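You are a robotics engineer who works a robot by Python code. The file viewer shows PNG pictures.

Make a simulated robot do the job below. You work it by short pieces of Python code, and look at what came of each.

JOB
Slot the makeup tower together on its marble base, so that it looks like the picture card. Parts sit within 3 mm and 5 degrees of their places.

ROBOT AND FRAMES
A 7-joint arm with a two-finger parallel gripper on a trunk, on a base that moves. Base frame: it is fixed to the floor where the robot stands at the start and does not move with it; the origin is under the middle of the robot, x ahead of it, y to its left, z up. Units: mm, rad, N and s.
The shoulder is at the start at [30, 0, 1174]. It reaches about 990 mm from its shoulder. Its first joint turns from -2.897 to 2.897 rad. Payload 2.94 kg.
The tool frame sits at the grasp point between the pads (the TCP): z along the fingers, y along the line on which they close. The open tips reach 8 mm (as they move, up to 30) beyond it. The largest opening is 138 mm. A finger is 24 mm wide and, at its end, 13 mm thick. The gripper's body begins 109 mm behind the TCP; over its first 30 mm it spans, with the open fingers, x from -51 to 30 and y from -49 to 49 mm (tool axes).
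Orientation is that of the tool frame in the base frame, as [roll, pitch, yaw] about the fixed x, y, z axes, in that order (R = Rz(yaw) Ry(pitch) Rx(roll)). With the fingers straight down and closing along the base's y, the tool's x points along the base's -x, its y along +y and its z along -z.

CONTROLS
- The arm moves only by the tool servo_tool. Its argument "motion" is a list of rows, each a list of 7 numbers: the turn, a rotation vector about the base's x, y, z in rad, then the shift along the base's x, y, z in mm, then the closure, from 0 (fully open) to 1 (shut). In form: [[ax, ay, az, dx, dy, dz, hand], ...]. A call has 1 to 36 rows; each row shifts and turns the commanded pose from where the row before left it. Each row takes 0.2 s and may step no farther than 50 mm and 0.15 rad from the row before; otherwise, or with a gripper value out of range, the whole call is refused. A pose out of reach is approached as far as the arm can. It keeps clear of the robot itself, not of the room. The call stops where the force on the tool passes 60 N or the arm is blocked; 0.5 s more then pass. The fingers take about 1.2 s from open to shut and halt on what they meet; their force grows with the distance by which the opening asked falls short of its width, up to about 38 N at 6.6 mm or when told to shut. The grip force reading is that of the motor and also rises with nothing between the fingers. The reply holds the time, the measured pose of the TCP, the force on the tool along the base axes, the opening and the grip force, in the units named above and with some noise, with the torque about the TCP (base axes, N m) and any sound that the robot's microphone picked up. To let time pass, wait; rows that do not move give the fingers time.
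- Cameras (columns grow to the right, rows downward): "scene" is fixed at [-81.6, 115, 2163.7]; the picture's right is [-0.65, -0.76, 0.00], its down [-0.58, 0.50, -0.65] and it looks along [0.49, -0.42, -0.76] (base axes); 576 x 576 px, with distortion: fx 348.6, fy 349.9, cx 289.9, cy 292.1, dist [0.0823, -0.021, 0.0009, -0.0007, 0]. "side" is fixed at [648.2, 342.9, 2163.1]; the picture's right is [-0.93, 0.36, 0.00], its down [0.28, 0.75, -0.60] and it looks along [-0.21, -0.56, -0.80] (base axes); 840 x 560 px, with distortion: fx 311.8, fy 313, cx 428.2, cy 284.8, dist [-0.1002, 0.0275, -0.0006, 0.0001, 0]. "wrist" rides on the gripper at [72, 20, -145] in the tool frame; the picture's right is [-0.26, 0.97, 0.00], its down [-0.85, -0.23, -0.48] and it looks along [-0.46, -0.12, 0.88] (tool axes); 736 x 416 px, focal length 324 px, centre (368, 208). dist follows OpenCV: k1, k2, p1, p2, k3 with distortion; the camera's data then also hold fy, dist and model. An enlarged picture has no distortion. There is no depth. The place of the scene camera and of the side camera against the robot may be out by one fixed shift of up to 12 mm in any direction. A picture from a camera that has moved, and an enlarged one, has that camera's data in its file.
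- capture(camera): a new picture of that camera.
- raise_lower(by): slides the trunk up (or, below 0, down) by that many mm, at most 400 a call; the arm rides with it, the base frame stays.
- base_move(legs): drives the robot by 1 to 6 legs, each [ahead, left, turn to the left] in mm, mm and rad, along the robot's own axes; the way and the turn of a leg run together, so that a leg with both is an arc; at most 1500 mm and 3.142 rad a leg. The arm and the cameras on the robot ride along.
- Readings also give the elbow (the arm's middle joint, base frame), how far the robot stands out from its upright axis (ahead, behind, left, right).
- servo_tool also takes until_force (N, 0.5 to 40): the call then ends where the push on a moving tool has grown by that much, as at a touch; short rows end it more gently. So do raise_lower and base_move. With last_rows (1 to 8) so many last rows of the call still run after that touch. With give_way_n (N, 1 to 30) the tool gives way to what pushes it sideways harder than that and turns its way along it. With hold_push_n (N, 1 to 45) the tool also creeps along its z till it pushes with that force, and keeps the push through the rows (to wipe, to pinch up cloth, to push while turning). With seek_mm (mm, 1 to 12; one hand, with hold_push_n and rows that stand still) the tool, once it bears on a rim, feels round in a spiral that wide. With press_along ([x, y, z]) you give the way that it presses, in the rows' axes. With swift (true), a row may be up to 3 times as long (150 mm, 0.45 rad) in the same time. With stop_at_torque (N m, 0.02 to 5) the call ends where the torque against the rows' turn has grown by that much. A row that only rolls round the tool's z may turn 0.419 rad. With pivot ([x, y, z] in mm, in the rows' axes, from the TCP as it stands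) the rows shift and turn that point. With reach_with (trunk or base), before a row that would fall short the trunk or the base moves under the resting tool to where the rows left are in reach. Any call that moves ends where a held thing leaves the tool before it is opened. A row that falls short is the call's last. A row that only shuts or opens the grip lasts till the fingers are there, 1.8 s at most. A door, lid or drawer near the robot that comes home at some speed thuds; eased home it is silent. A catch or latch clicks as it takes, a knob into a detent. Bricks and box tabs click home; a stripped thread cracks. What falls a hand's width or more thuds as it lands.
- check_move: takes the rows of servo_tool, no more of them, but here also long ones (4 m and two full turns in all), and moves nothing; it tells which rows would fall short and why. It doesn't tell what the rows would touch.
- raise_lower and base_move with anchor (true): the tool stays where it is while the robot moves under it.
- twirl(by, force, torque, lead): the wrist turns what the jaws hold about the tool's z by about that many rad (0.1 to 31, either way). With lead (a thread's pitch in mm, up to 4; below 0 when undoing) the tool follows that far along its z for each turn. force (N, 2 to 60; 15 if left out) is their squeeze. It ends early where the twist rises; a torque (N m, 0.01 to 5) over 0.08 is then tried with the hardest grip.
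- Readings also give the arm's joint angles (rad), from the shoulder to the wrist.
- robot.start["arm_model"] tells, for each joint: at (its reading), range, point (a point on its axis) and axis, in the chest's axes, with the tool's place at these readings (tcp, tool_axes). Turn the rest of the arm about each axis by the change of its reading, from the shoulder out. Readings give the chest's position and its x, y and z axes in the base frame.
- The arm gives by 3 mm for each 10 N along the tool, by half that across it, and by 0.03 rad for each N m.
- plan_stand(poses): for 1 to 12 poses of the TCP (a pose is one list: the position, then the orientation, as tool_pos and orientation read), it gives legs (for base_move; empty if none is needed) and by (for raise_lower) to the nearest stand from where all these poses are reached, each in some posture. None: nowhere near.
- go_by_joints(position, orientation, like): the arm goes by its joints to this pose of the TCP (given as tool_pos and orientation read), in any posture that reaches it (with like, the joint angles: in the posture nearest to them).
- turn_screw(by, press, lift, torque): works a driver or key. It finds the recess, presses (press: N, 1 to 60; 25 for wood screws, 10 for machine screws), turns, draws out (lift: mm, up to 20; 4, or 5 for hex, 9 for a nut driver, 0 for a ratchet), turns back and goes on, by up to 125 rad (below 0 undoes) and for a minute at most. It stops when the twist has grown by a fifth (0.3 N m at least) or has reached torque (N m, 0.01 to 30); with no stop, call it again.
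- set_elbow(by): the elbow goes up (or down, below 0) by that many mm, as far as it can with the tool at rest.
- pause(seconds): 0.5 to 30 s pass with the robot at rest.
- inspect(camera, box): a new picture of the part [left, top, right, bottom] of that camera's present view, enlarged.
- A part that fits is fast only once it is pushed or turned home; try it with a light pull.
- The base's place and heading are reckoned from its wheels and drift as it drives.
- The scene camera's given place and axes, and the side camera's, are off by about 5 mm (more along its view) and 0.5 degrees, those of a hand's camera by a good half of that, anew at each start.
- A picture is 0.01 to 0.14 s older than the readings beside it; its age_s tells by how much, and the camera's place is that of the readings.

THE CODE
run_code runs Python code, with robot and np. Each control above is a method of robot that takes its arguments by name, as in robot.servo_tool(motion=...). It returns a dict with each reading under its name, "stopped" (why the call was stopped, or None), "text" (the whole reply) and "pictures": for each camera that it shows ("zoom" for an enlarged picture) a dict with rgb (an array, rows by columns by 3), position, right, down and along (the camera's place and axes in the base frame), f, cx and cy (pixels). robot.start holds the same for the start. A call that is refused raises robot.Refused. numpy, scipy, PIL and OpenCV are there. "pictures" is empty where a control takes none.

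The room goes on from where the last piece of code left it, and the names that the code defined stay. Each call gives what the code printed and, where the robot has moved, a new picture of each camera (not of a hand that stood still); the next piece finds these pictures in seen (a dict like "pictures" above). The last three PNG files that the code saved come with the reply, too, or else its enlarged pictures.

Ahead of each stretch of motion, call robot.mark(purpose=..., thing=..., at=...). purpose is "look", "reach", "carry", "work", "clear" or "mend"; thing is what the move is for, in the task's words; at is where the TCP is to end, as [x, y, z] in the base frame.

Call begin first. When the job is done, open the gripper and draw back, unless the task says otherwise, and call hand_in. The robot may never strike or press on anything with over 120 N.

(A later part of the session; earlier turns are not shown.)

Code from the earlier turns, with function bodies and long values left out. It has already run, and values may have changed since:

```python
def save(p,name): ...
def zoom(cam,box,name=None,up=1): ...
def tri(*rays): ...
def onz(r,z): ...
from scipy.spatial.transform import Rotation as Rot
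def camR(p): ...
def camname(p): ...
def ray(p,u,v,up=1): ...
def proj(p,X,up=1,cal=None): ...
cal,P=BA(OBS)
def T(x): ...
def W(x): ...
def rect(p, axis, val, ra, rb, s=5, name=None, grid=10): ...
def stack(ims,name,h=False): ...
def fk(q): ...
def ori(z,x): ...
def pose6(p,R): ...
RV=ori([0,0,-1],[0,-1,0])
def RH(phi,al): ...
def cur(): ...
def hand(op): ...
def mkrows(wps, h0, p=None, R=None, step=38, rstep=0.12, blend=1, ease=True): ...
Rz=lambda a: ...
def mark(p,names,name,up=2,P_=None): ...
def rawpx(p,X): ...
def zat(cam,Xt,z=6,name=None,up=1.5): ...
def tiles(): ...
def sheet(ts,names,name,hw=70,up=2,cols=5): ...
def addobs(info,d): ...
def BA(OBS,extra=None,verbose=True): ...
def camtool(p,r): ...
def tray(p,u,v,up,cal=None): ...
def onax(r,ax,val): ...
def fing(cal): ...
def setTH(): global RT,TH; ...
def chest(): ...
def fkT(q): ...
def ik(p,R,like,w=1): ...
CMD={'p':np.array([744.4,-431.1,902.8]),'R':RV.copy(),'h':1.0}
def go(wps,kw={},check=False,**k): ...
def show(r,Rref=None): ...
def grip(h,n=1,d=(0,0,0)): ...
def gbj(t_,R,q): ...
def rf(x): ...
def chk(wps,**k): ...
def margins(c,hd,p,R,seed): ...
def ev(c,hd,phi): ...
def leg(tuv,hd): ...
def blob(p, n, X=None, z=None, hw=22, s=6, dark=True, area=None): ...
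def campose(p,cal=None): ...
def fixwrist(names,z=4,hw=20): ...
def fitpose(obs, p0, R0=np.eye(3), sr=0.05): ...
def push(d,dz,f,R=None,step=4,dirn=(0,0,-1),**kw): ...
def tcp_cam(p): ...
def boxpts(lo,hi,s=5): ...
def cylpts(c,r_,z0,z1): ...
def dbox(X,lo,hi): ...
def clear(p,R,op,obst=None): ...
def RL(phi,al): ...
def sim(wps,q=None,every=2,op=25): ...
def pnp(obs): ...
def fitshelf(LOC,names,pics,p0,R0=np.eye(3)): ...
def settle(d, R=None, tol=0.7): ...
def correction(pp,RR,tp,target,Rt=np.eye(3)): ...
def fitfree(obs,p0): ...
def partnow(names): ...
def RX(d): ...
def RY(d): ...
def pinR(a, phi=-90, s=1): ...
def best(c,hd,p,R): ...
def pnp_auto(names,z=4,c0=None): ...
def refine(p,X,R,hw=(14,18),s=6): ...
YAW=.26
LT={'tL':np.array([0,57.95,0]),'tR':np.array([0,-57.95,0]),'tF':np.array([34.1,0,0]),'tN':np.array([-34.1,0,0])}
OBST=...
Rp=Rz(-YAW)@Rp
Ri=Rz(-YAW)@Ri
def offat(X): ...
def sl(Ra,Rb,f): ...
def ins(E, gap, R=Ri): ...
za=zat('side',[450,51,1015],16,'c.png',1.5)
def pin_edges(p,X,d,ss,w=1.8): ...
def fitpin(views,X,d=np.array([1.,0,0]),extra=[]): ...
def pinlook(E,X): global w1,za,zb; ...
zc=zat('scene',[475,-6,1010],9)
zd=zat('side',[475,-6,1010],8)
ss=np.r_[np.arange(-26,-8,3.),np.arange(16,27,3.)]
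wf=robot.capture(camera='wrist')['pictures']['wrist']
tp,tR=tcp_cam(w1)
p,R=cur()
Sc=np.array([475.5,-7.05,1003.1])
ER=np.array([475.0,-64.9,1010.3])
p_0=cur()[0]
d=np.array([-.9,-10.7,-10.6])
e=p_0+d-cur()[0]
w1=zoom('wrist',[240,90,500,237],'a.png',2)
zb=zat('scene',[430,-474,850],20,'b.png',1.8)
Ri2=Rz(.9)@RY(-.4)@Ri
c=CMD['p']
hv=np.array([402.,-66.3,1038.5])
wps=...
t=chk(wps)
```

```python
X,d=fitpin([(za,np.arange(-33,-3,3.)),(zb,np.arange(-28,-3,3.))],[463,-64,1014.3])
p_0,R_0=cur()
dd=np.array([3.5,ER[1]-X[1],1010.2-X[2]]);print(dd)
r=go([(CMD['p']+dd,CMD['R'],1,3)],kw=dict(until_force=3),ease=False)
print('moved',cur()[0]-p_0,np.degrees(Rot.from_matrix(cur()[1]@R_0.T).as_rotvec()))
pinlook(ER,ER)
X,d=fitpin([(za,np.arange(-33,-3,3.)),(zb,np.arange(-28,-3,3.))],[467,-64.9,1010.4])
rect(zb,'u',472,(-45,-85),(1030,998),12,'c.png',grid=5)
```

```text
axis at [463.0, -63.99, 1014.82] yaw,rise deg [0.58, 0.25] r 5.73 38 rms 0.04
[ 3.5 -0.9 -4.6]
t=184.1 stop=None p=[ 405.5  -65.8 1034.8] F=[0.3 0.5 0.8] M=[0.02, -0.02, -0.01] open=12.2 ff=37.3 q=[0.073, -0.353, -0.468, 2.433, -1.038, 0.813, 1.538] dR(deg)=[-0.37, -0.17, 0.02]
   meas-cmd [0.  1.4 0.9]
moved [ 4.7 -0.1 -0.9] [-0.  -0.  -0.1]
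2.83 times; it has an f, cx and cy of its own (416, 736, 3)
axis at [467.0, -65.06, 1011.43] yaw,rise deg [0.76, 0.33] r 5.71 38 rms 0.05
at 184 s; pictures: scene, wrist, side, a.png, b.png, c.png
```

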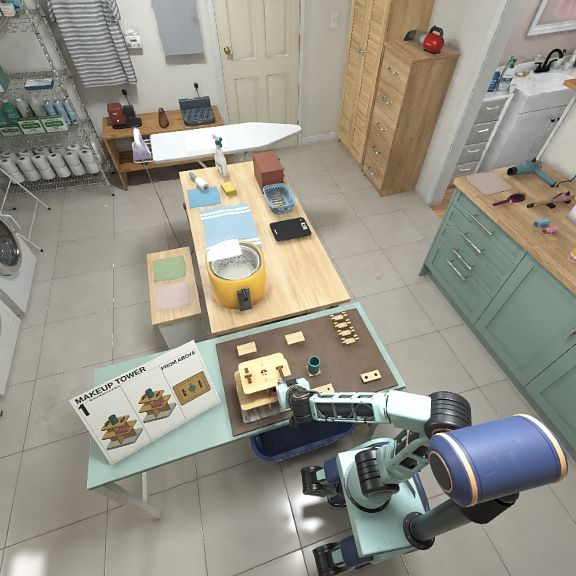

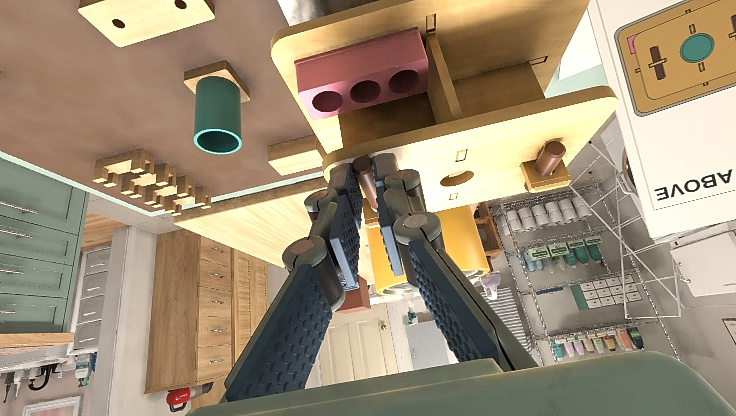

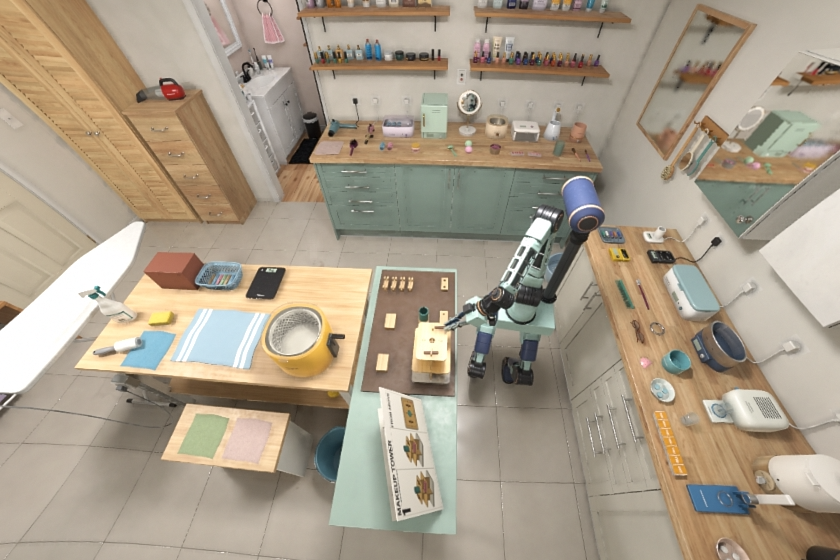

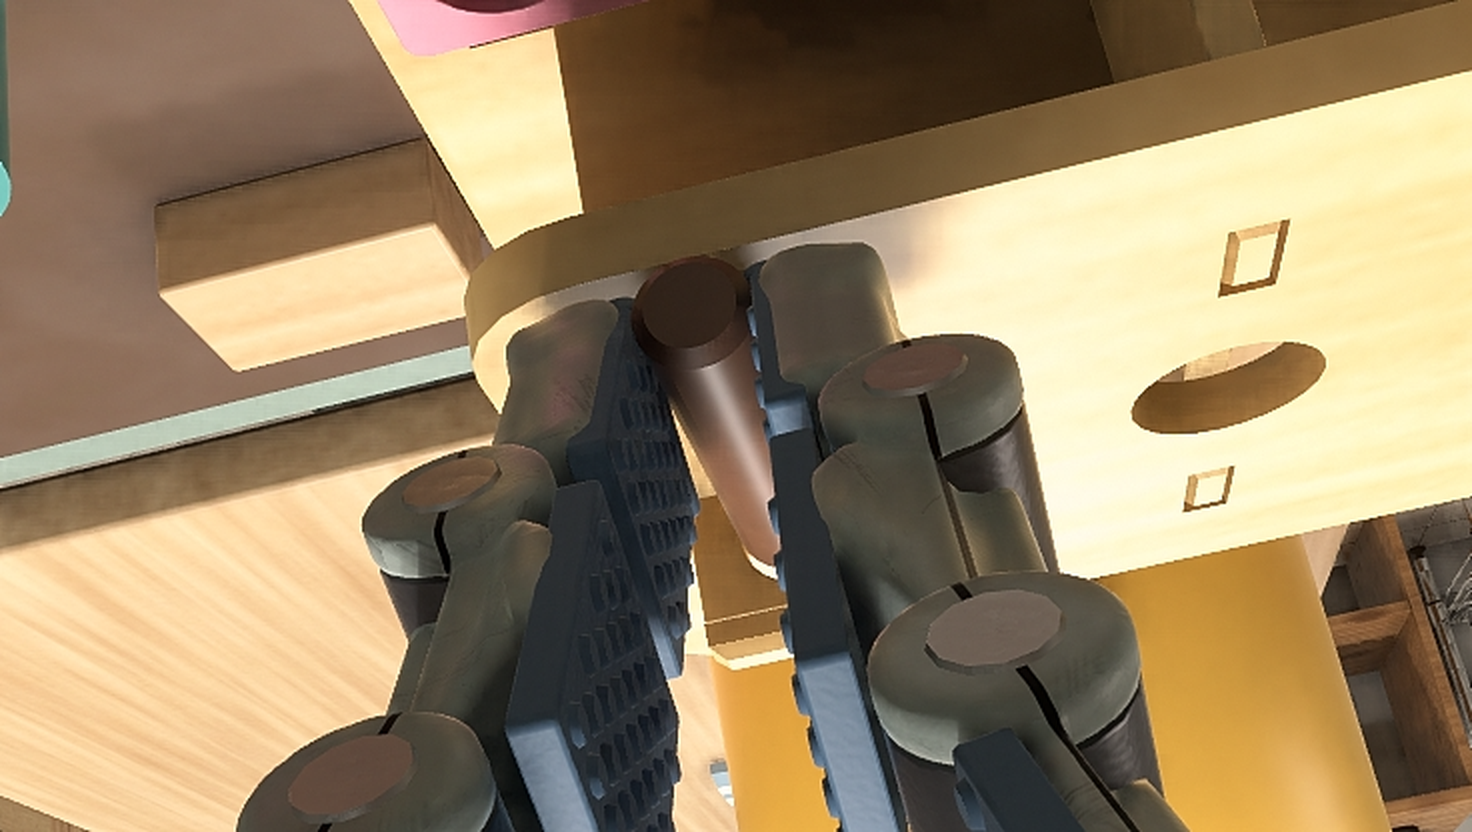

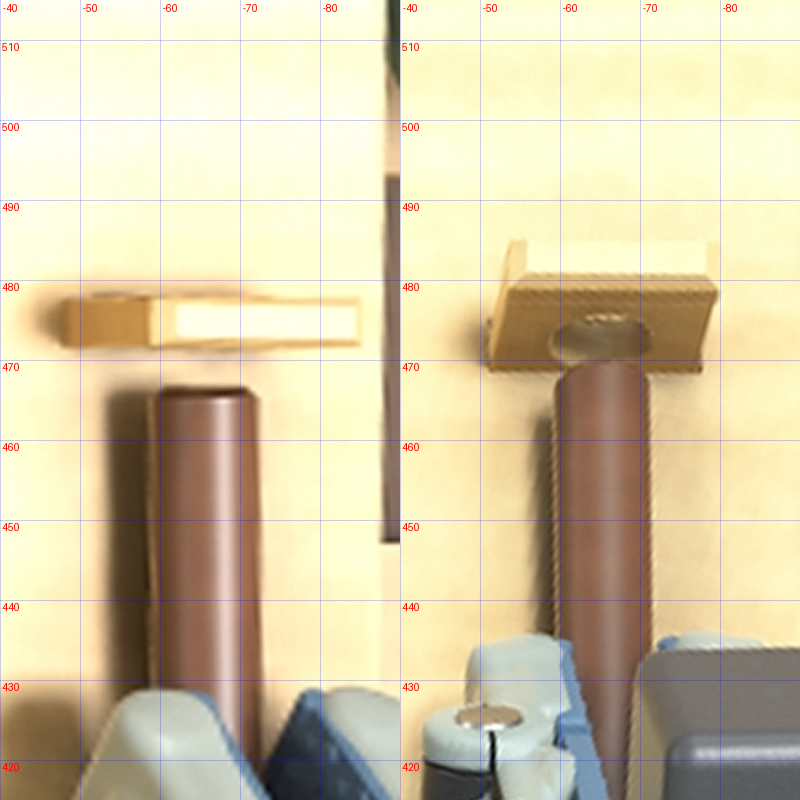

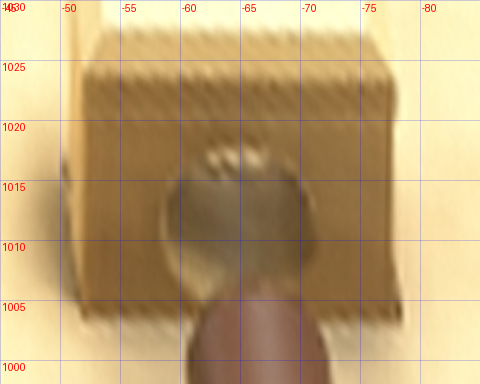

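```python
robot.mark(purpose="work",thing="second pin",at=[float(a) for a in W(cur()[0]+[38,.7,-1.4])])
r=push(np.array([1,.3,-1.4]),36.8,2.5,step=4.6,dirn=np.array([1,.012,0]))
pinlook(ER,ER)
```

```text
t=186.4 stop=None p=[ 443.   -66.2 1034. ] F=[-0.8  0.4 -1.3] M=[0.06, 0.09, 0.03] open=12.2 ff=37.8 q=[0.094, -0.271, -0.565, 2.361, -1.026, 0.716, 1.447] dR(deg)=[-0.29, 0.0, -0.02]
  moved [37.5 -0.5 -0.8]
2.83 times; it has an f, cx and cy of its own (416, 736, 3)
at 186 s; pictures: scene, wrist, side, a.png, b.png
```

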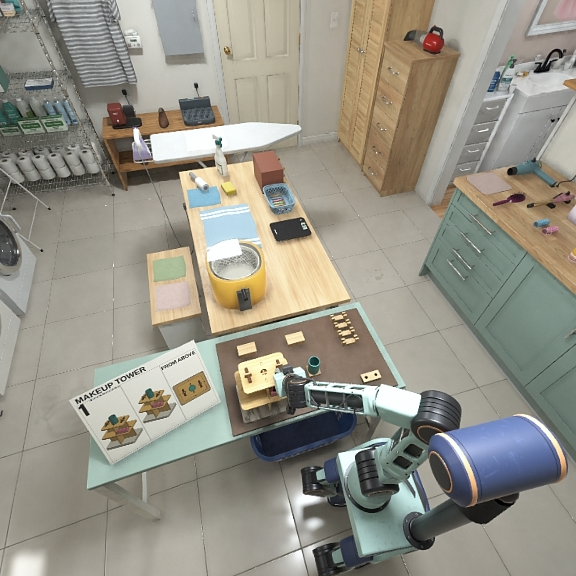

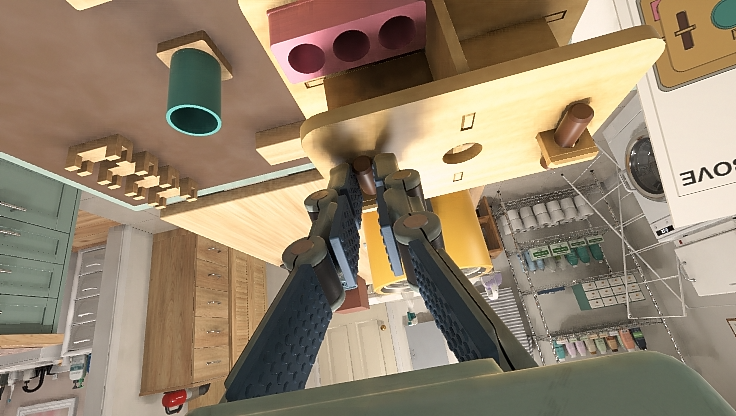

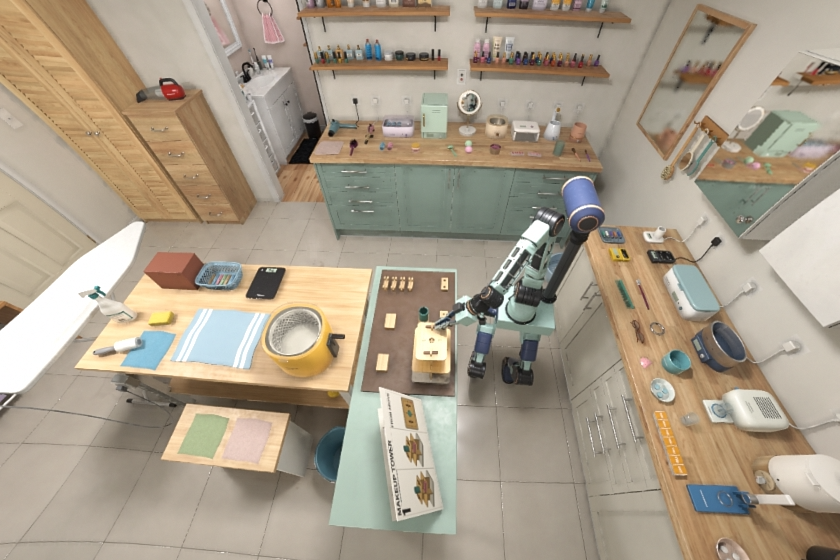

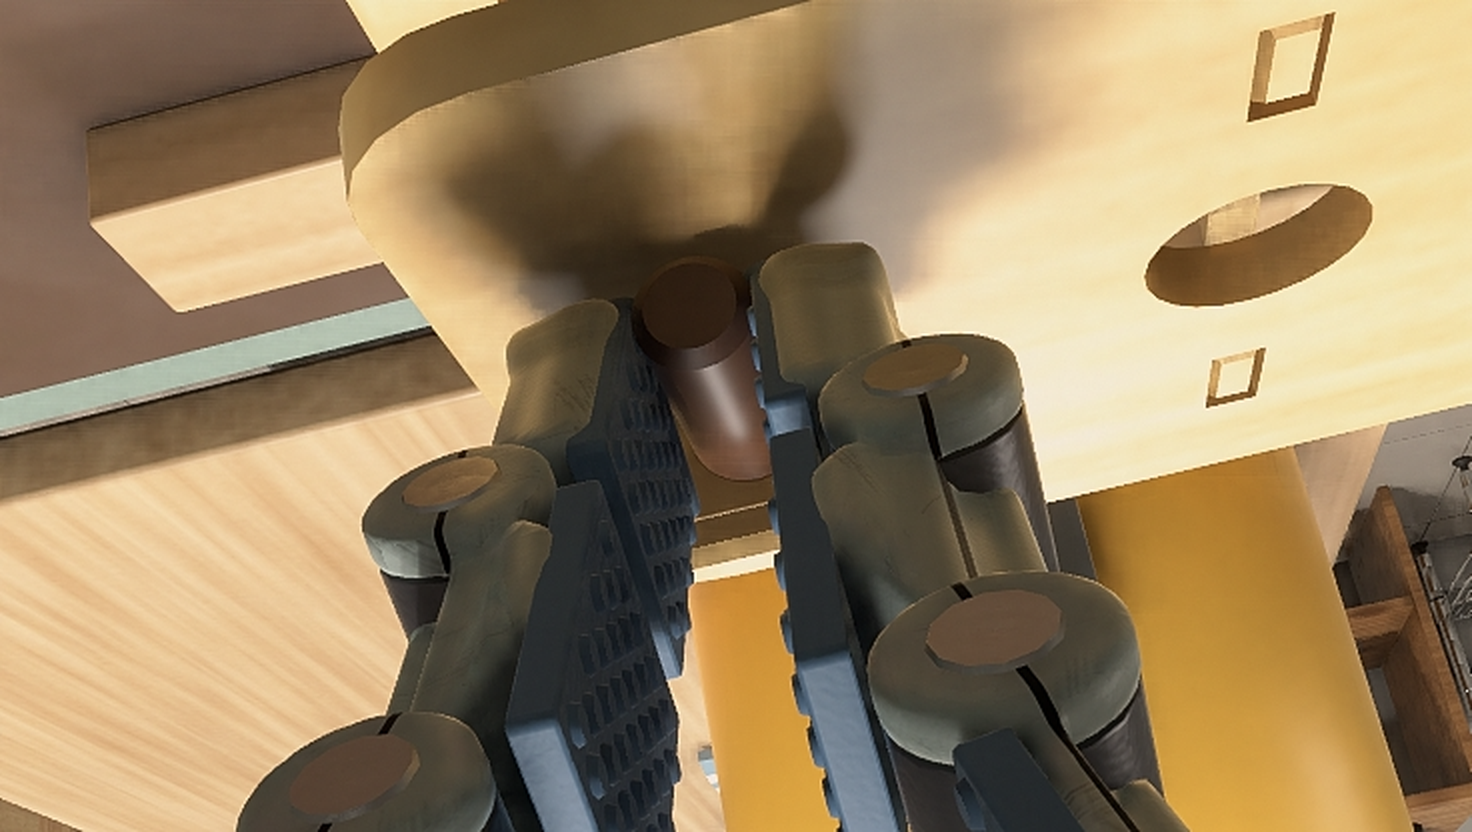

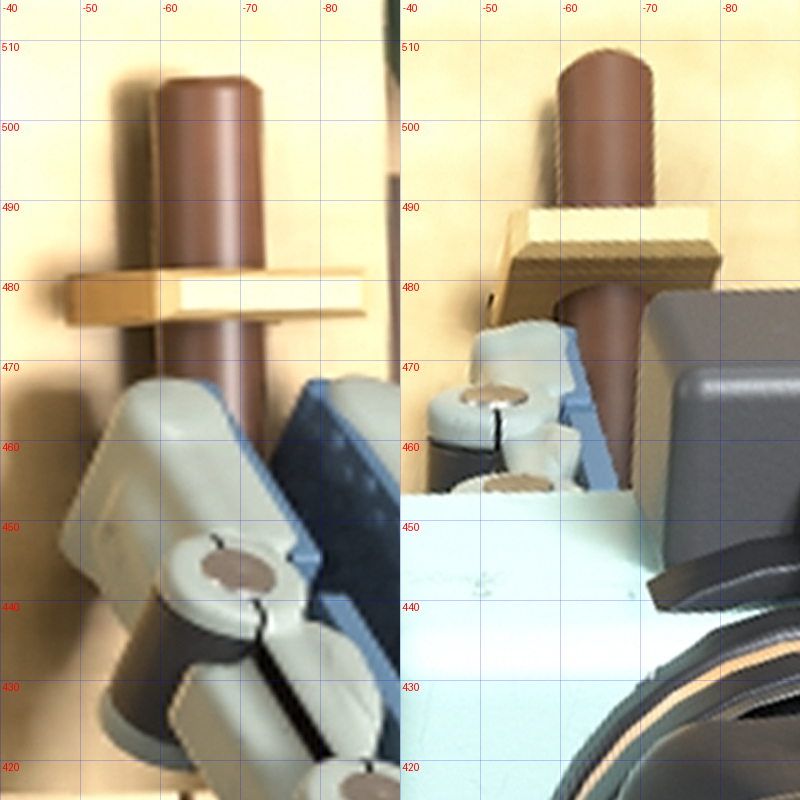

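```python
robot.mark(purpose="clear",thing="second pin",at=[float(a) for a in W(cur()[0]+[-20,0,26])])
r=grip(hand(24),0,np.array([0,0,-.5]))
assert r['opening']>20
pinlook(ER,ER)
OBST.pop('pin2',None);OBST['pins']=np.vstack([boxpts([445,-72,1004],[507,-58,1017],3),boxpts([445,44,1004],[508,58,1017],3)])
Rc0=CMD['R'];Rcup=Rz(-YAW)@RV;gc=np.array([525.5,-228,875.]);hv=gc+[0,0,42];c=CMD['p'];H70=hand(70)
wps=[(c+[-16,0,28],Rc0,hand(24),20),(np.array([440,-120,1080.]),sl(Rc0,Rcup,.2),hand(35)),(np.array([490,-205,1040.]),sl(Rc0,Rcup,.62),H70),(hv+[-3,0,35],Rcup,H70),(hv,Rcup,H70,22)]
t=chk(wps);q=sim(wps,op=50)
```

```text
t=187.0 stop=None p=[ 443.1  -67.7 1033.3] F=[-0.7 -0.2 -0.3] M=[0.01, -0.01, 0.03] open=24.2 ff=0.1 q=[0.096, -0.267, -0.565, 2.363, -1.031, 0.714, 1.454] dR(deg)=[-0.29, 0.0, -0.02]
2.83 times; it has an f, cx and cy of its own (416, 736, 3)
19 every row is in reach
0 [ 438.6  -66.5 1040.3] [0.09, -0.29, -0.55, 2.36, -1.02, 0.74, 1.44] 0.0 top (7.2, 'tip')
2 [ 430.8  -81.3 1065.5] [0.05, -0.41, -0.58, 2.33, -0.94, 0.83, 1.22] 0.0 pins (20.3, 'tip')
4 [ 439.5 -117.9 1079.2] [-0.03, -0.56, -0.75, 2.27, -0.87, 0.92, 0.79] 0.0 pins (32.4, 'tip')
6 [ 455.3 -146.  1067.7] [-0.15, -0.65, -0.94, 2.2, -0.84, 0.98, 0.44] 0.0 tabs (34.1, 'tip')
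8 [ 471.6 -173.7 1054.7] [-0.28, -0.73, -1.1, 2.11, -0.84, 1.09, 0.13] 0.0 top (47.3, 'tip')
10 [ 487.8 -201.3 1041.7] [-0.39, -0.81, -1.22, 2.0, -0.85, 1.22, -0.16] 0.0 top (73.8, 'tip')
12 [ 500.1 -212.2 1012.5] [-0.52, -0.88, -1.35, 1.93, -0.89, 1.31, -0.37] 0.0 top (89.6, 'fing')
14 [ 511.8 -220.4  980.9] [-0.65, -0.94, -1.46, 1.86, -0.94, 1.4, -0.57] 0.0 cup (72.6, 'tip')
16 [ 522.8 -228.   948.4] [-0.75, -1.0, -1.55, 1.79, -1.0, 1.47, -0.75] 0.0 cup (41.4, 'tip')
18 [ 525.5 -228.   917. ] [-0.77, -1.03, -1.6, 1.82, -1.05, 1.42, -0.73] 0.0 cup (10.0, 'tip')
at 187 s; pictures: scene, wrist, side, a.png, b.png
```

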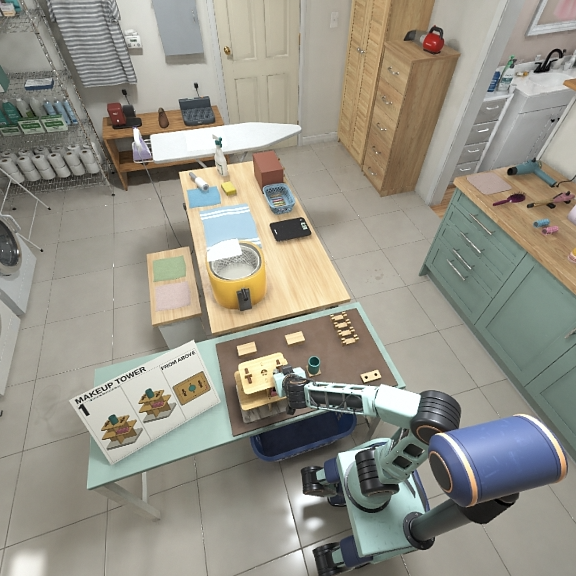

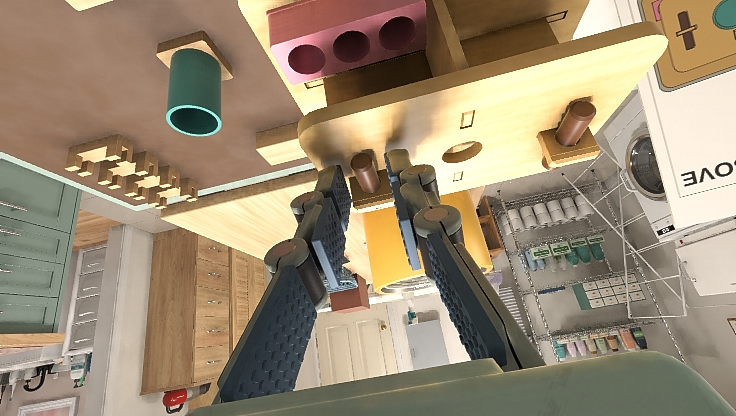

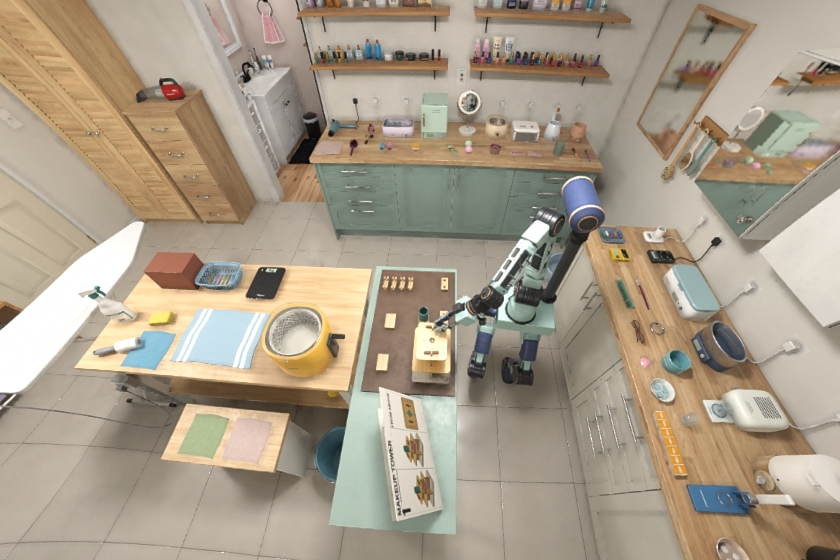

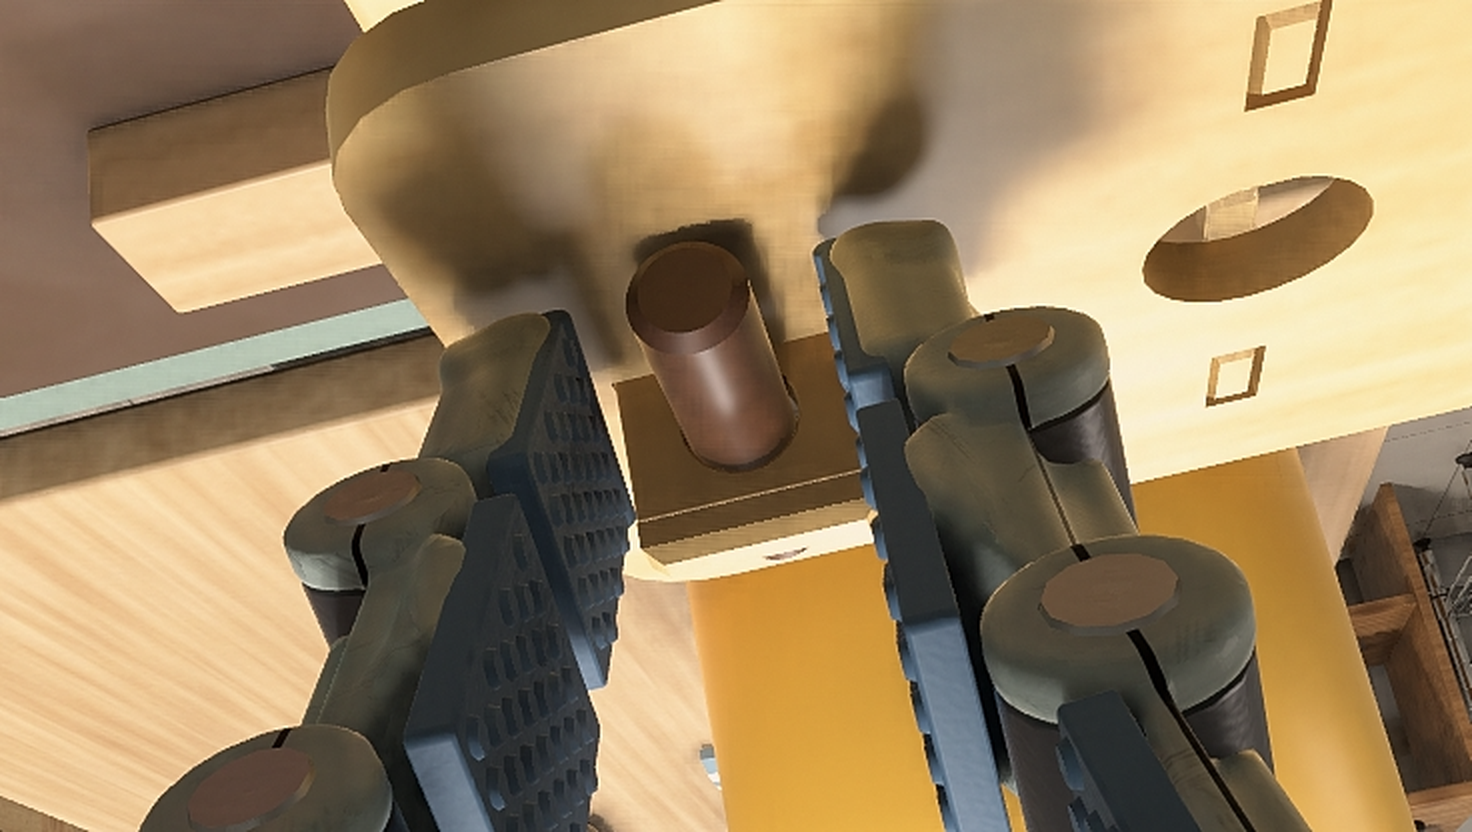

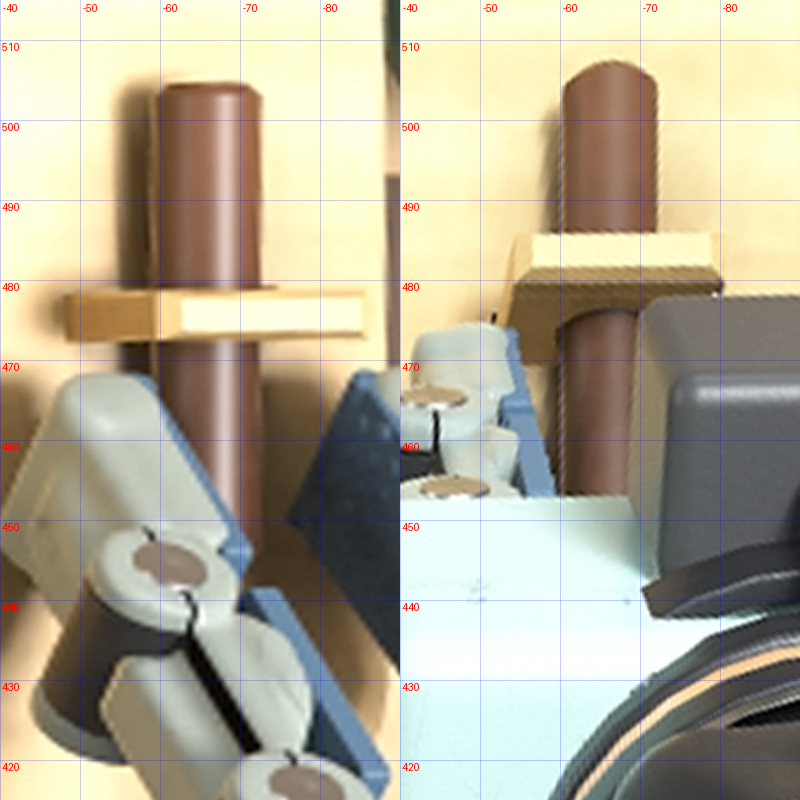

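```python
def toplook(name='a.png'):
    global zc,zd
    zc=zat('scene',[475,-6,1010],9);zd=zat('side',[475,-6,1010],8)
    stack([rect(zd,'z',1009.7,(85,-100),(525,425),6),rect(zc,'z',1009.7,(85,-100),(525,425),6)],name)
toplook()
```

```text
at 187 s; pictures: a.png
```

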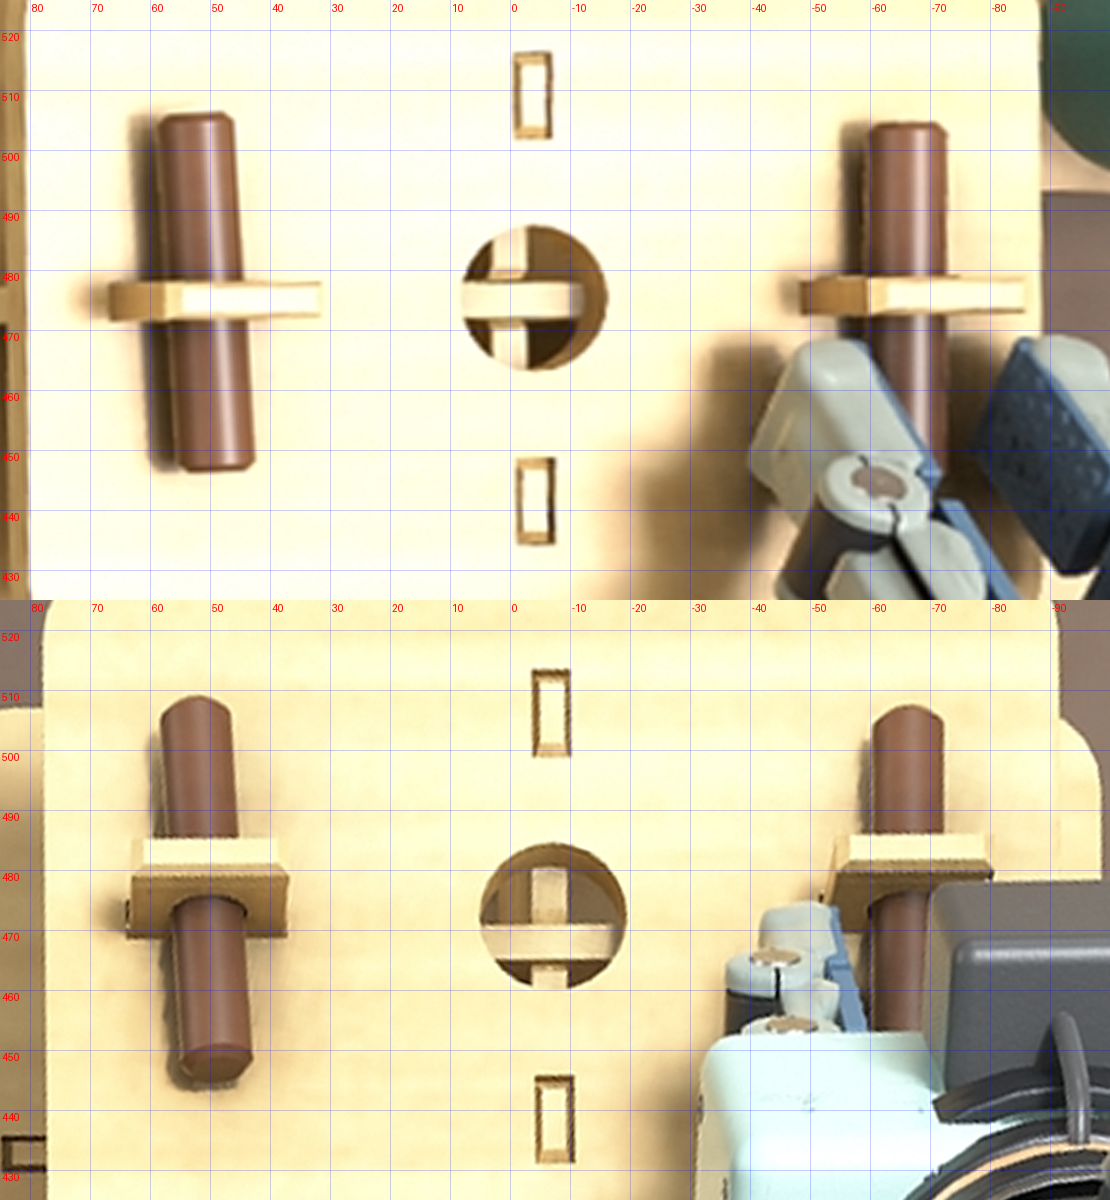

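```python
CU1=zat('side',[524.5,-226,850],14);CU2=zat('scene',[524.5,-226,850],12)
robot.mark(purpose="reach",thing="teal cup",at=[float(a) for a in W(gc)])
r=go(wps,check=True)
wf=robot.capture(camera='wrist')['pictures']['wrist']
stack([rect(p_,'z',878.8,(-186,-266),(565,485),6) for p_ in (CU1,CU2,wf)],'b.png',h=True)
toplook()
pp,RR=fitshelf(LT,['tF','tN'],[zc,zd],Sc)
stack([mark(zat('side',[524.5,-226,880],10),[],None,1),mark(zat('scene',[524.5,-226,880],9),[],None,1)],'c.png',h=True)
```

```text
t=191.2 stop=None p=[ 524.4 -227.   917.5] F=[ 0.4 -0.1 -0.4] M=[0.0, 0.0, 0.02] open=70.9 ff=0.2 q=[-0.768, -0.99, -1.632, 1.827, -1.016, 1.375, -0.75] dR(deg)=[0.17, -0.32, -0.12]
   meas-cmd [-1.1  1.   0.5]
pos [475.58, -7.47, 1003.17] rot deg [0.0, 0.18, 0.4] res [0.4, 0.8, 0.4, 0.9]
pos [475.54, -7.47, 1003.25] rot deg [-0.0, 0.13, 0.44] res [0.5, 0.8, 0.5, 0.9]
at 191 s; pictures: scene, wrist, side, b.png, a.png, c.png
```

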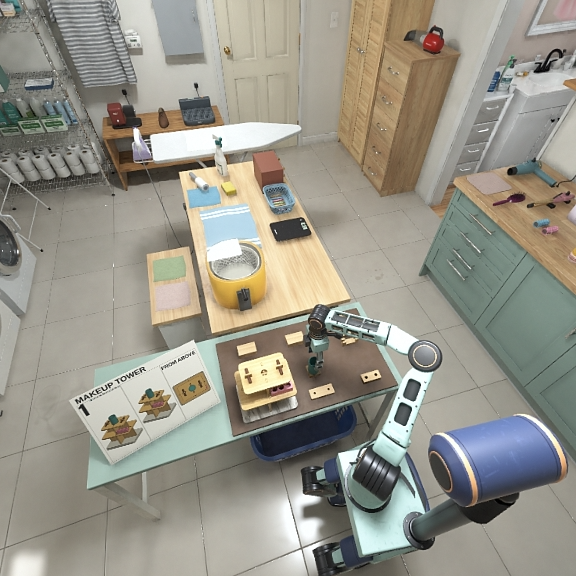

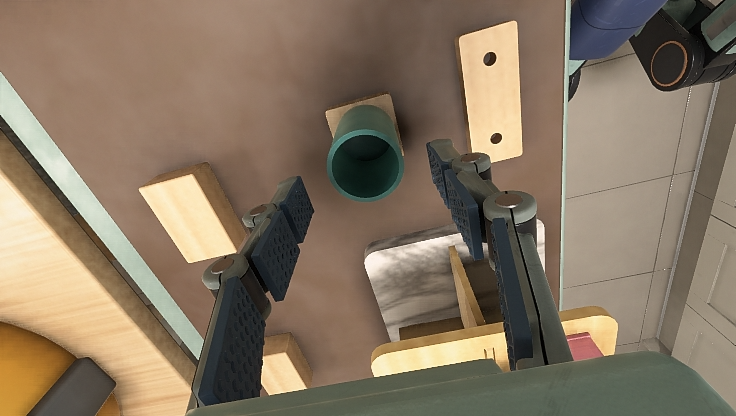

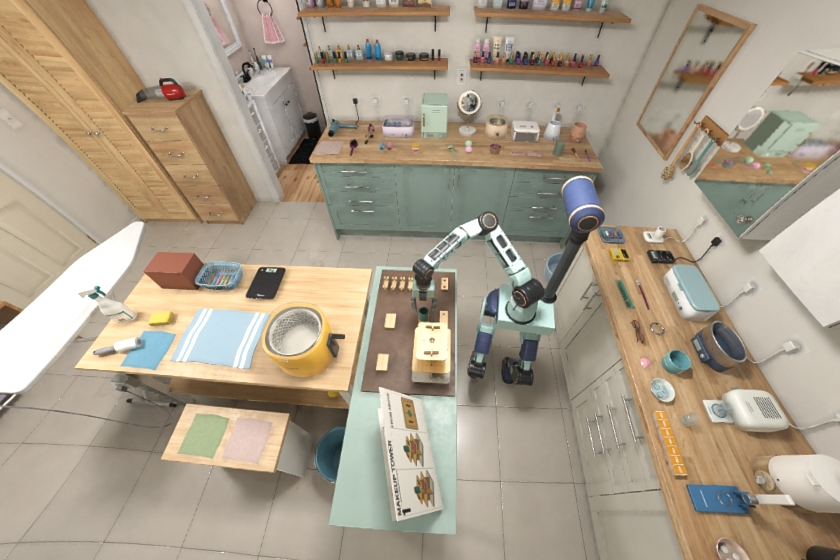

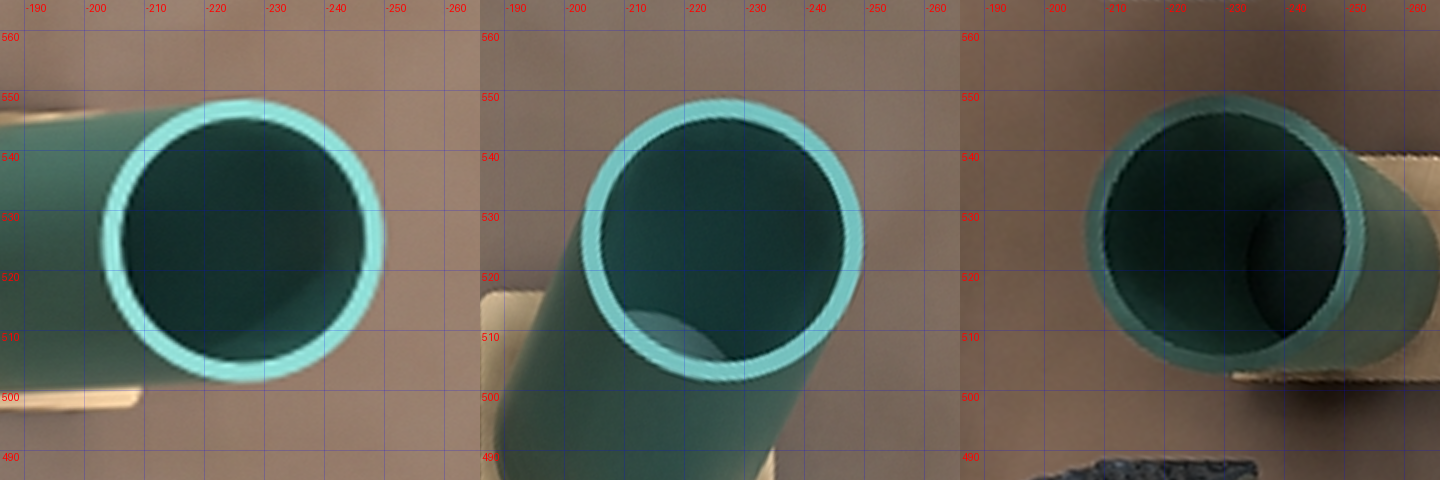

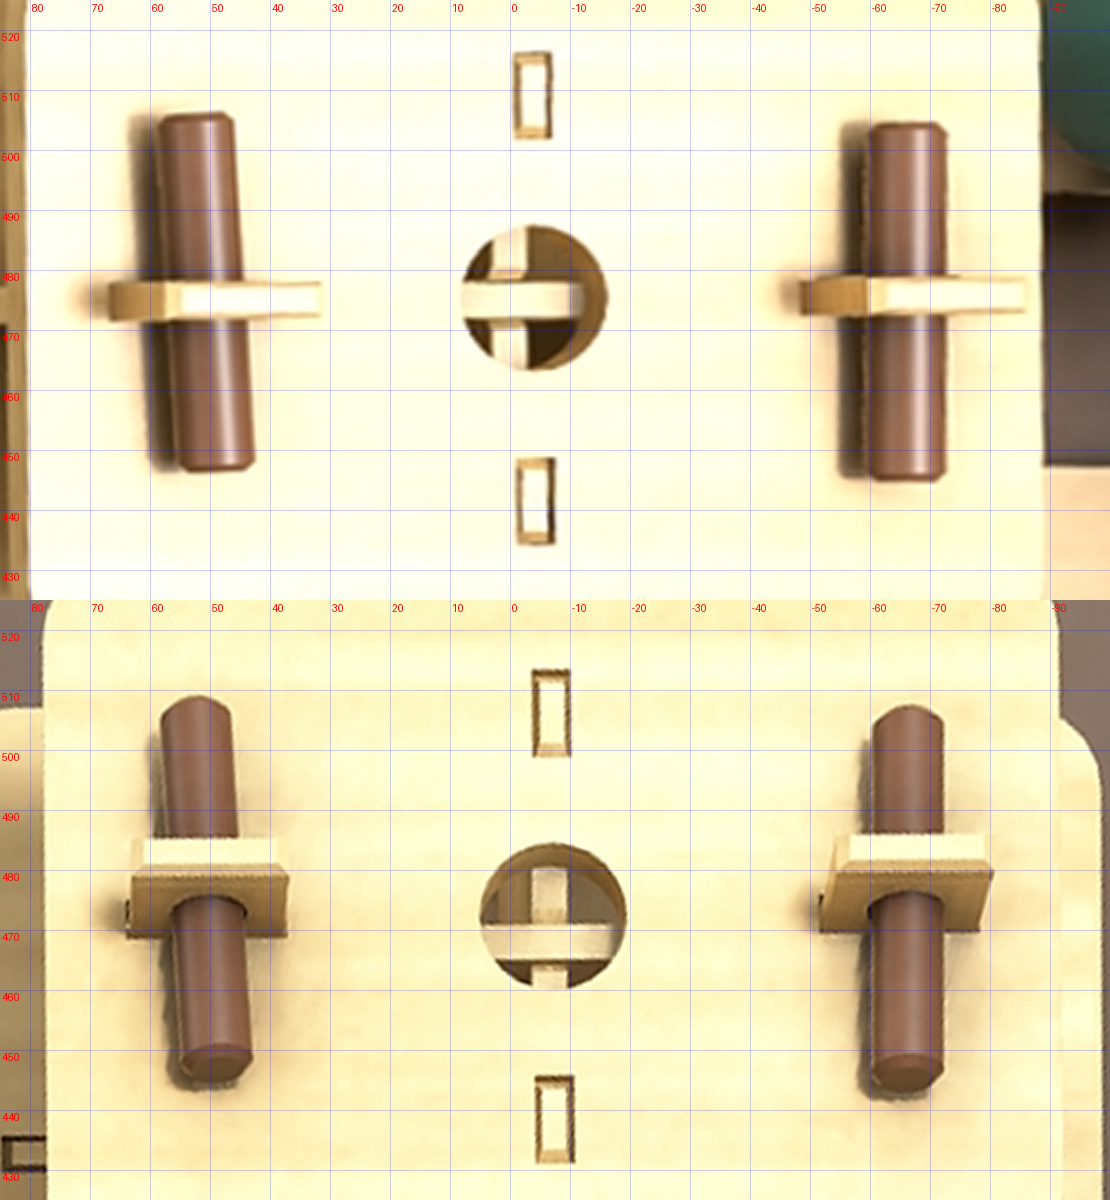

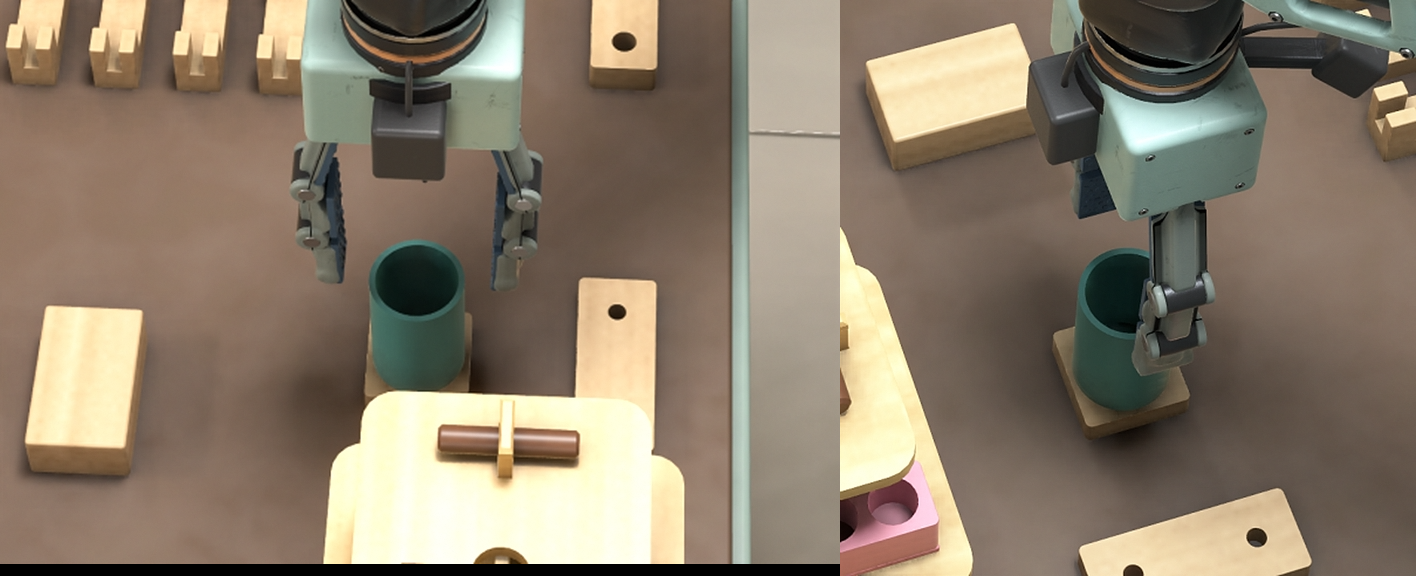

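```python
Sc=np.array([475.55,-7.45,1003.15])
d=np.array([526,-229,873.])-cur()[0]
r=go([(CMD['p']+d,CMD['R'],hand(60),16)],check=True)
assert np.linalg.norm(r['ft_force'])<3
r=grip(hand(36),1)
assert 43<r['opening']<49
za=zat('side',[524.5,-226,850],14);zb=zat('scene',[524.5,-226,850],12)
stack([mark(za,[],None,1),mark(zb,[],None,1)],'a.png',h=True)
stack([rect(p_,'z',811,(-186,-266),(565,485),6) for p_ in (za,zb,robot.capture(camera='wrist')['pictures']['wrist'])],'b.png',h=True)
```

```text
t=192.5 stop=None p=[ 525.8 -230.5  873.1] F=[-0.2 -0.1 -0.5] M=[-0.01, 0.03, 0.02] open=58.7 ff=0.0 q=[-0.784, -1.049, -1.7, 1.869, -1.094, 1.309, -0.717] dR(deg)=[0.17, -0.21, -0.12]
   meas-cmd [-1.4 -0.5  0.6]
t=193.5 stop=None p=[ 526.4 -230.6  873.4] F=[-0.4  0.7 -0.5] M=[0.02, 0.01, -0.01] open=46.7 ff=37.2 q=[-0.784, -1.049, -1.7, 1.868, -1.094, 1.309, -0.719] dR(deg)=[0.29, -0.21, -0.12]
   mean force : [-0.07, -0.01, 0.11]
at 194 s; pictures: scene, wrist, side, a.png, b.png
```

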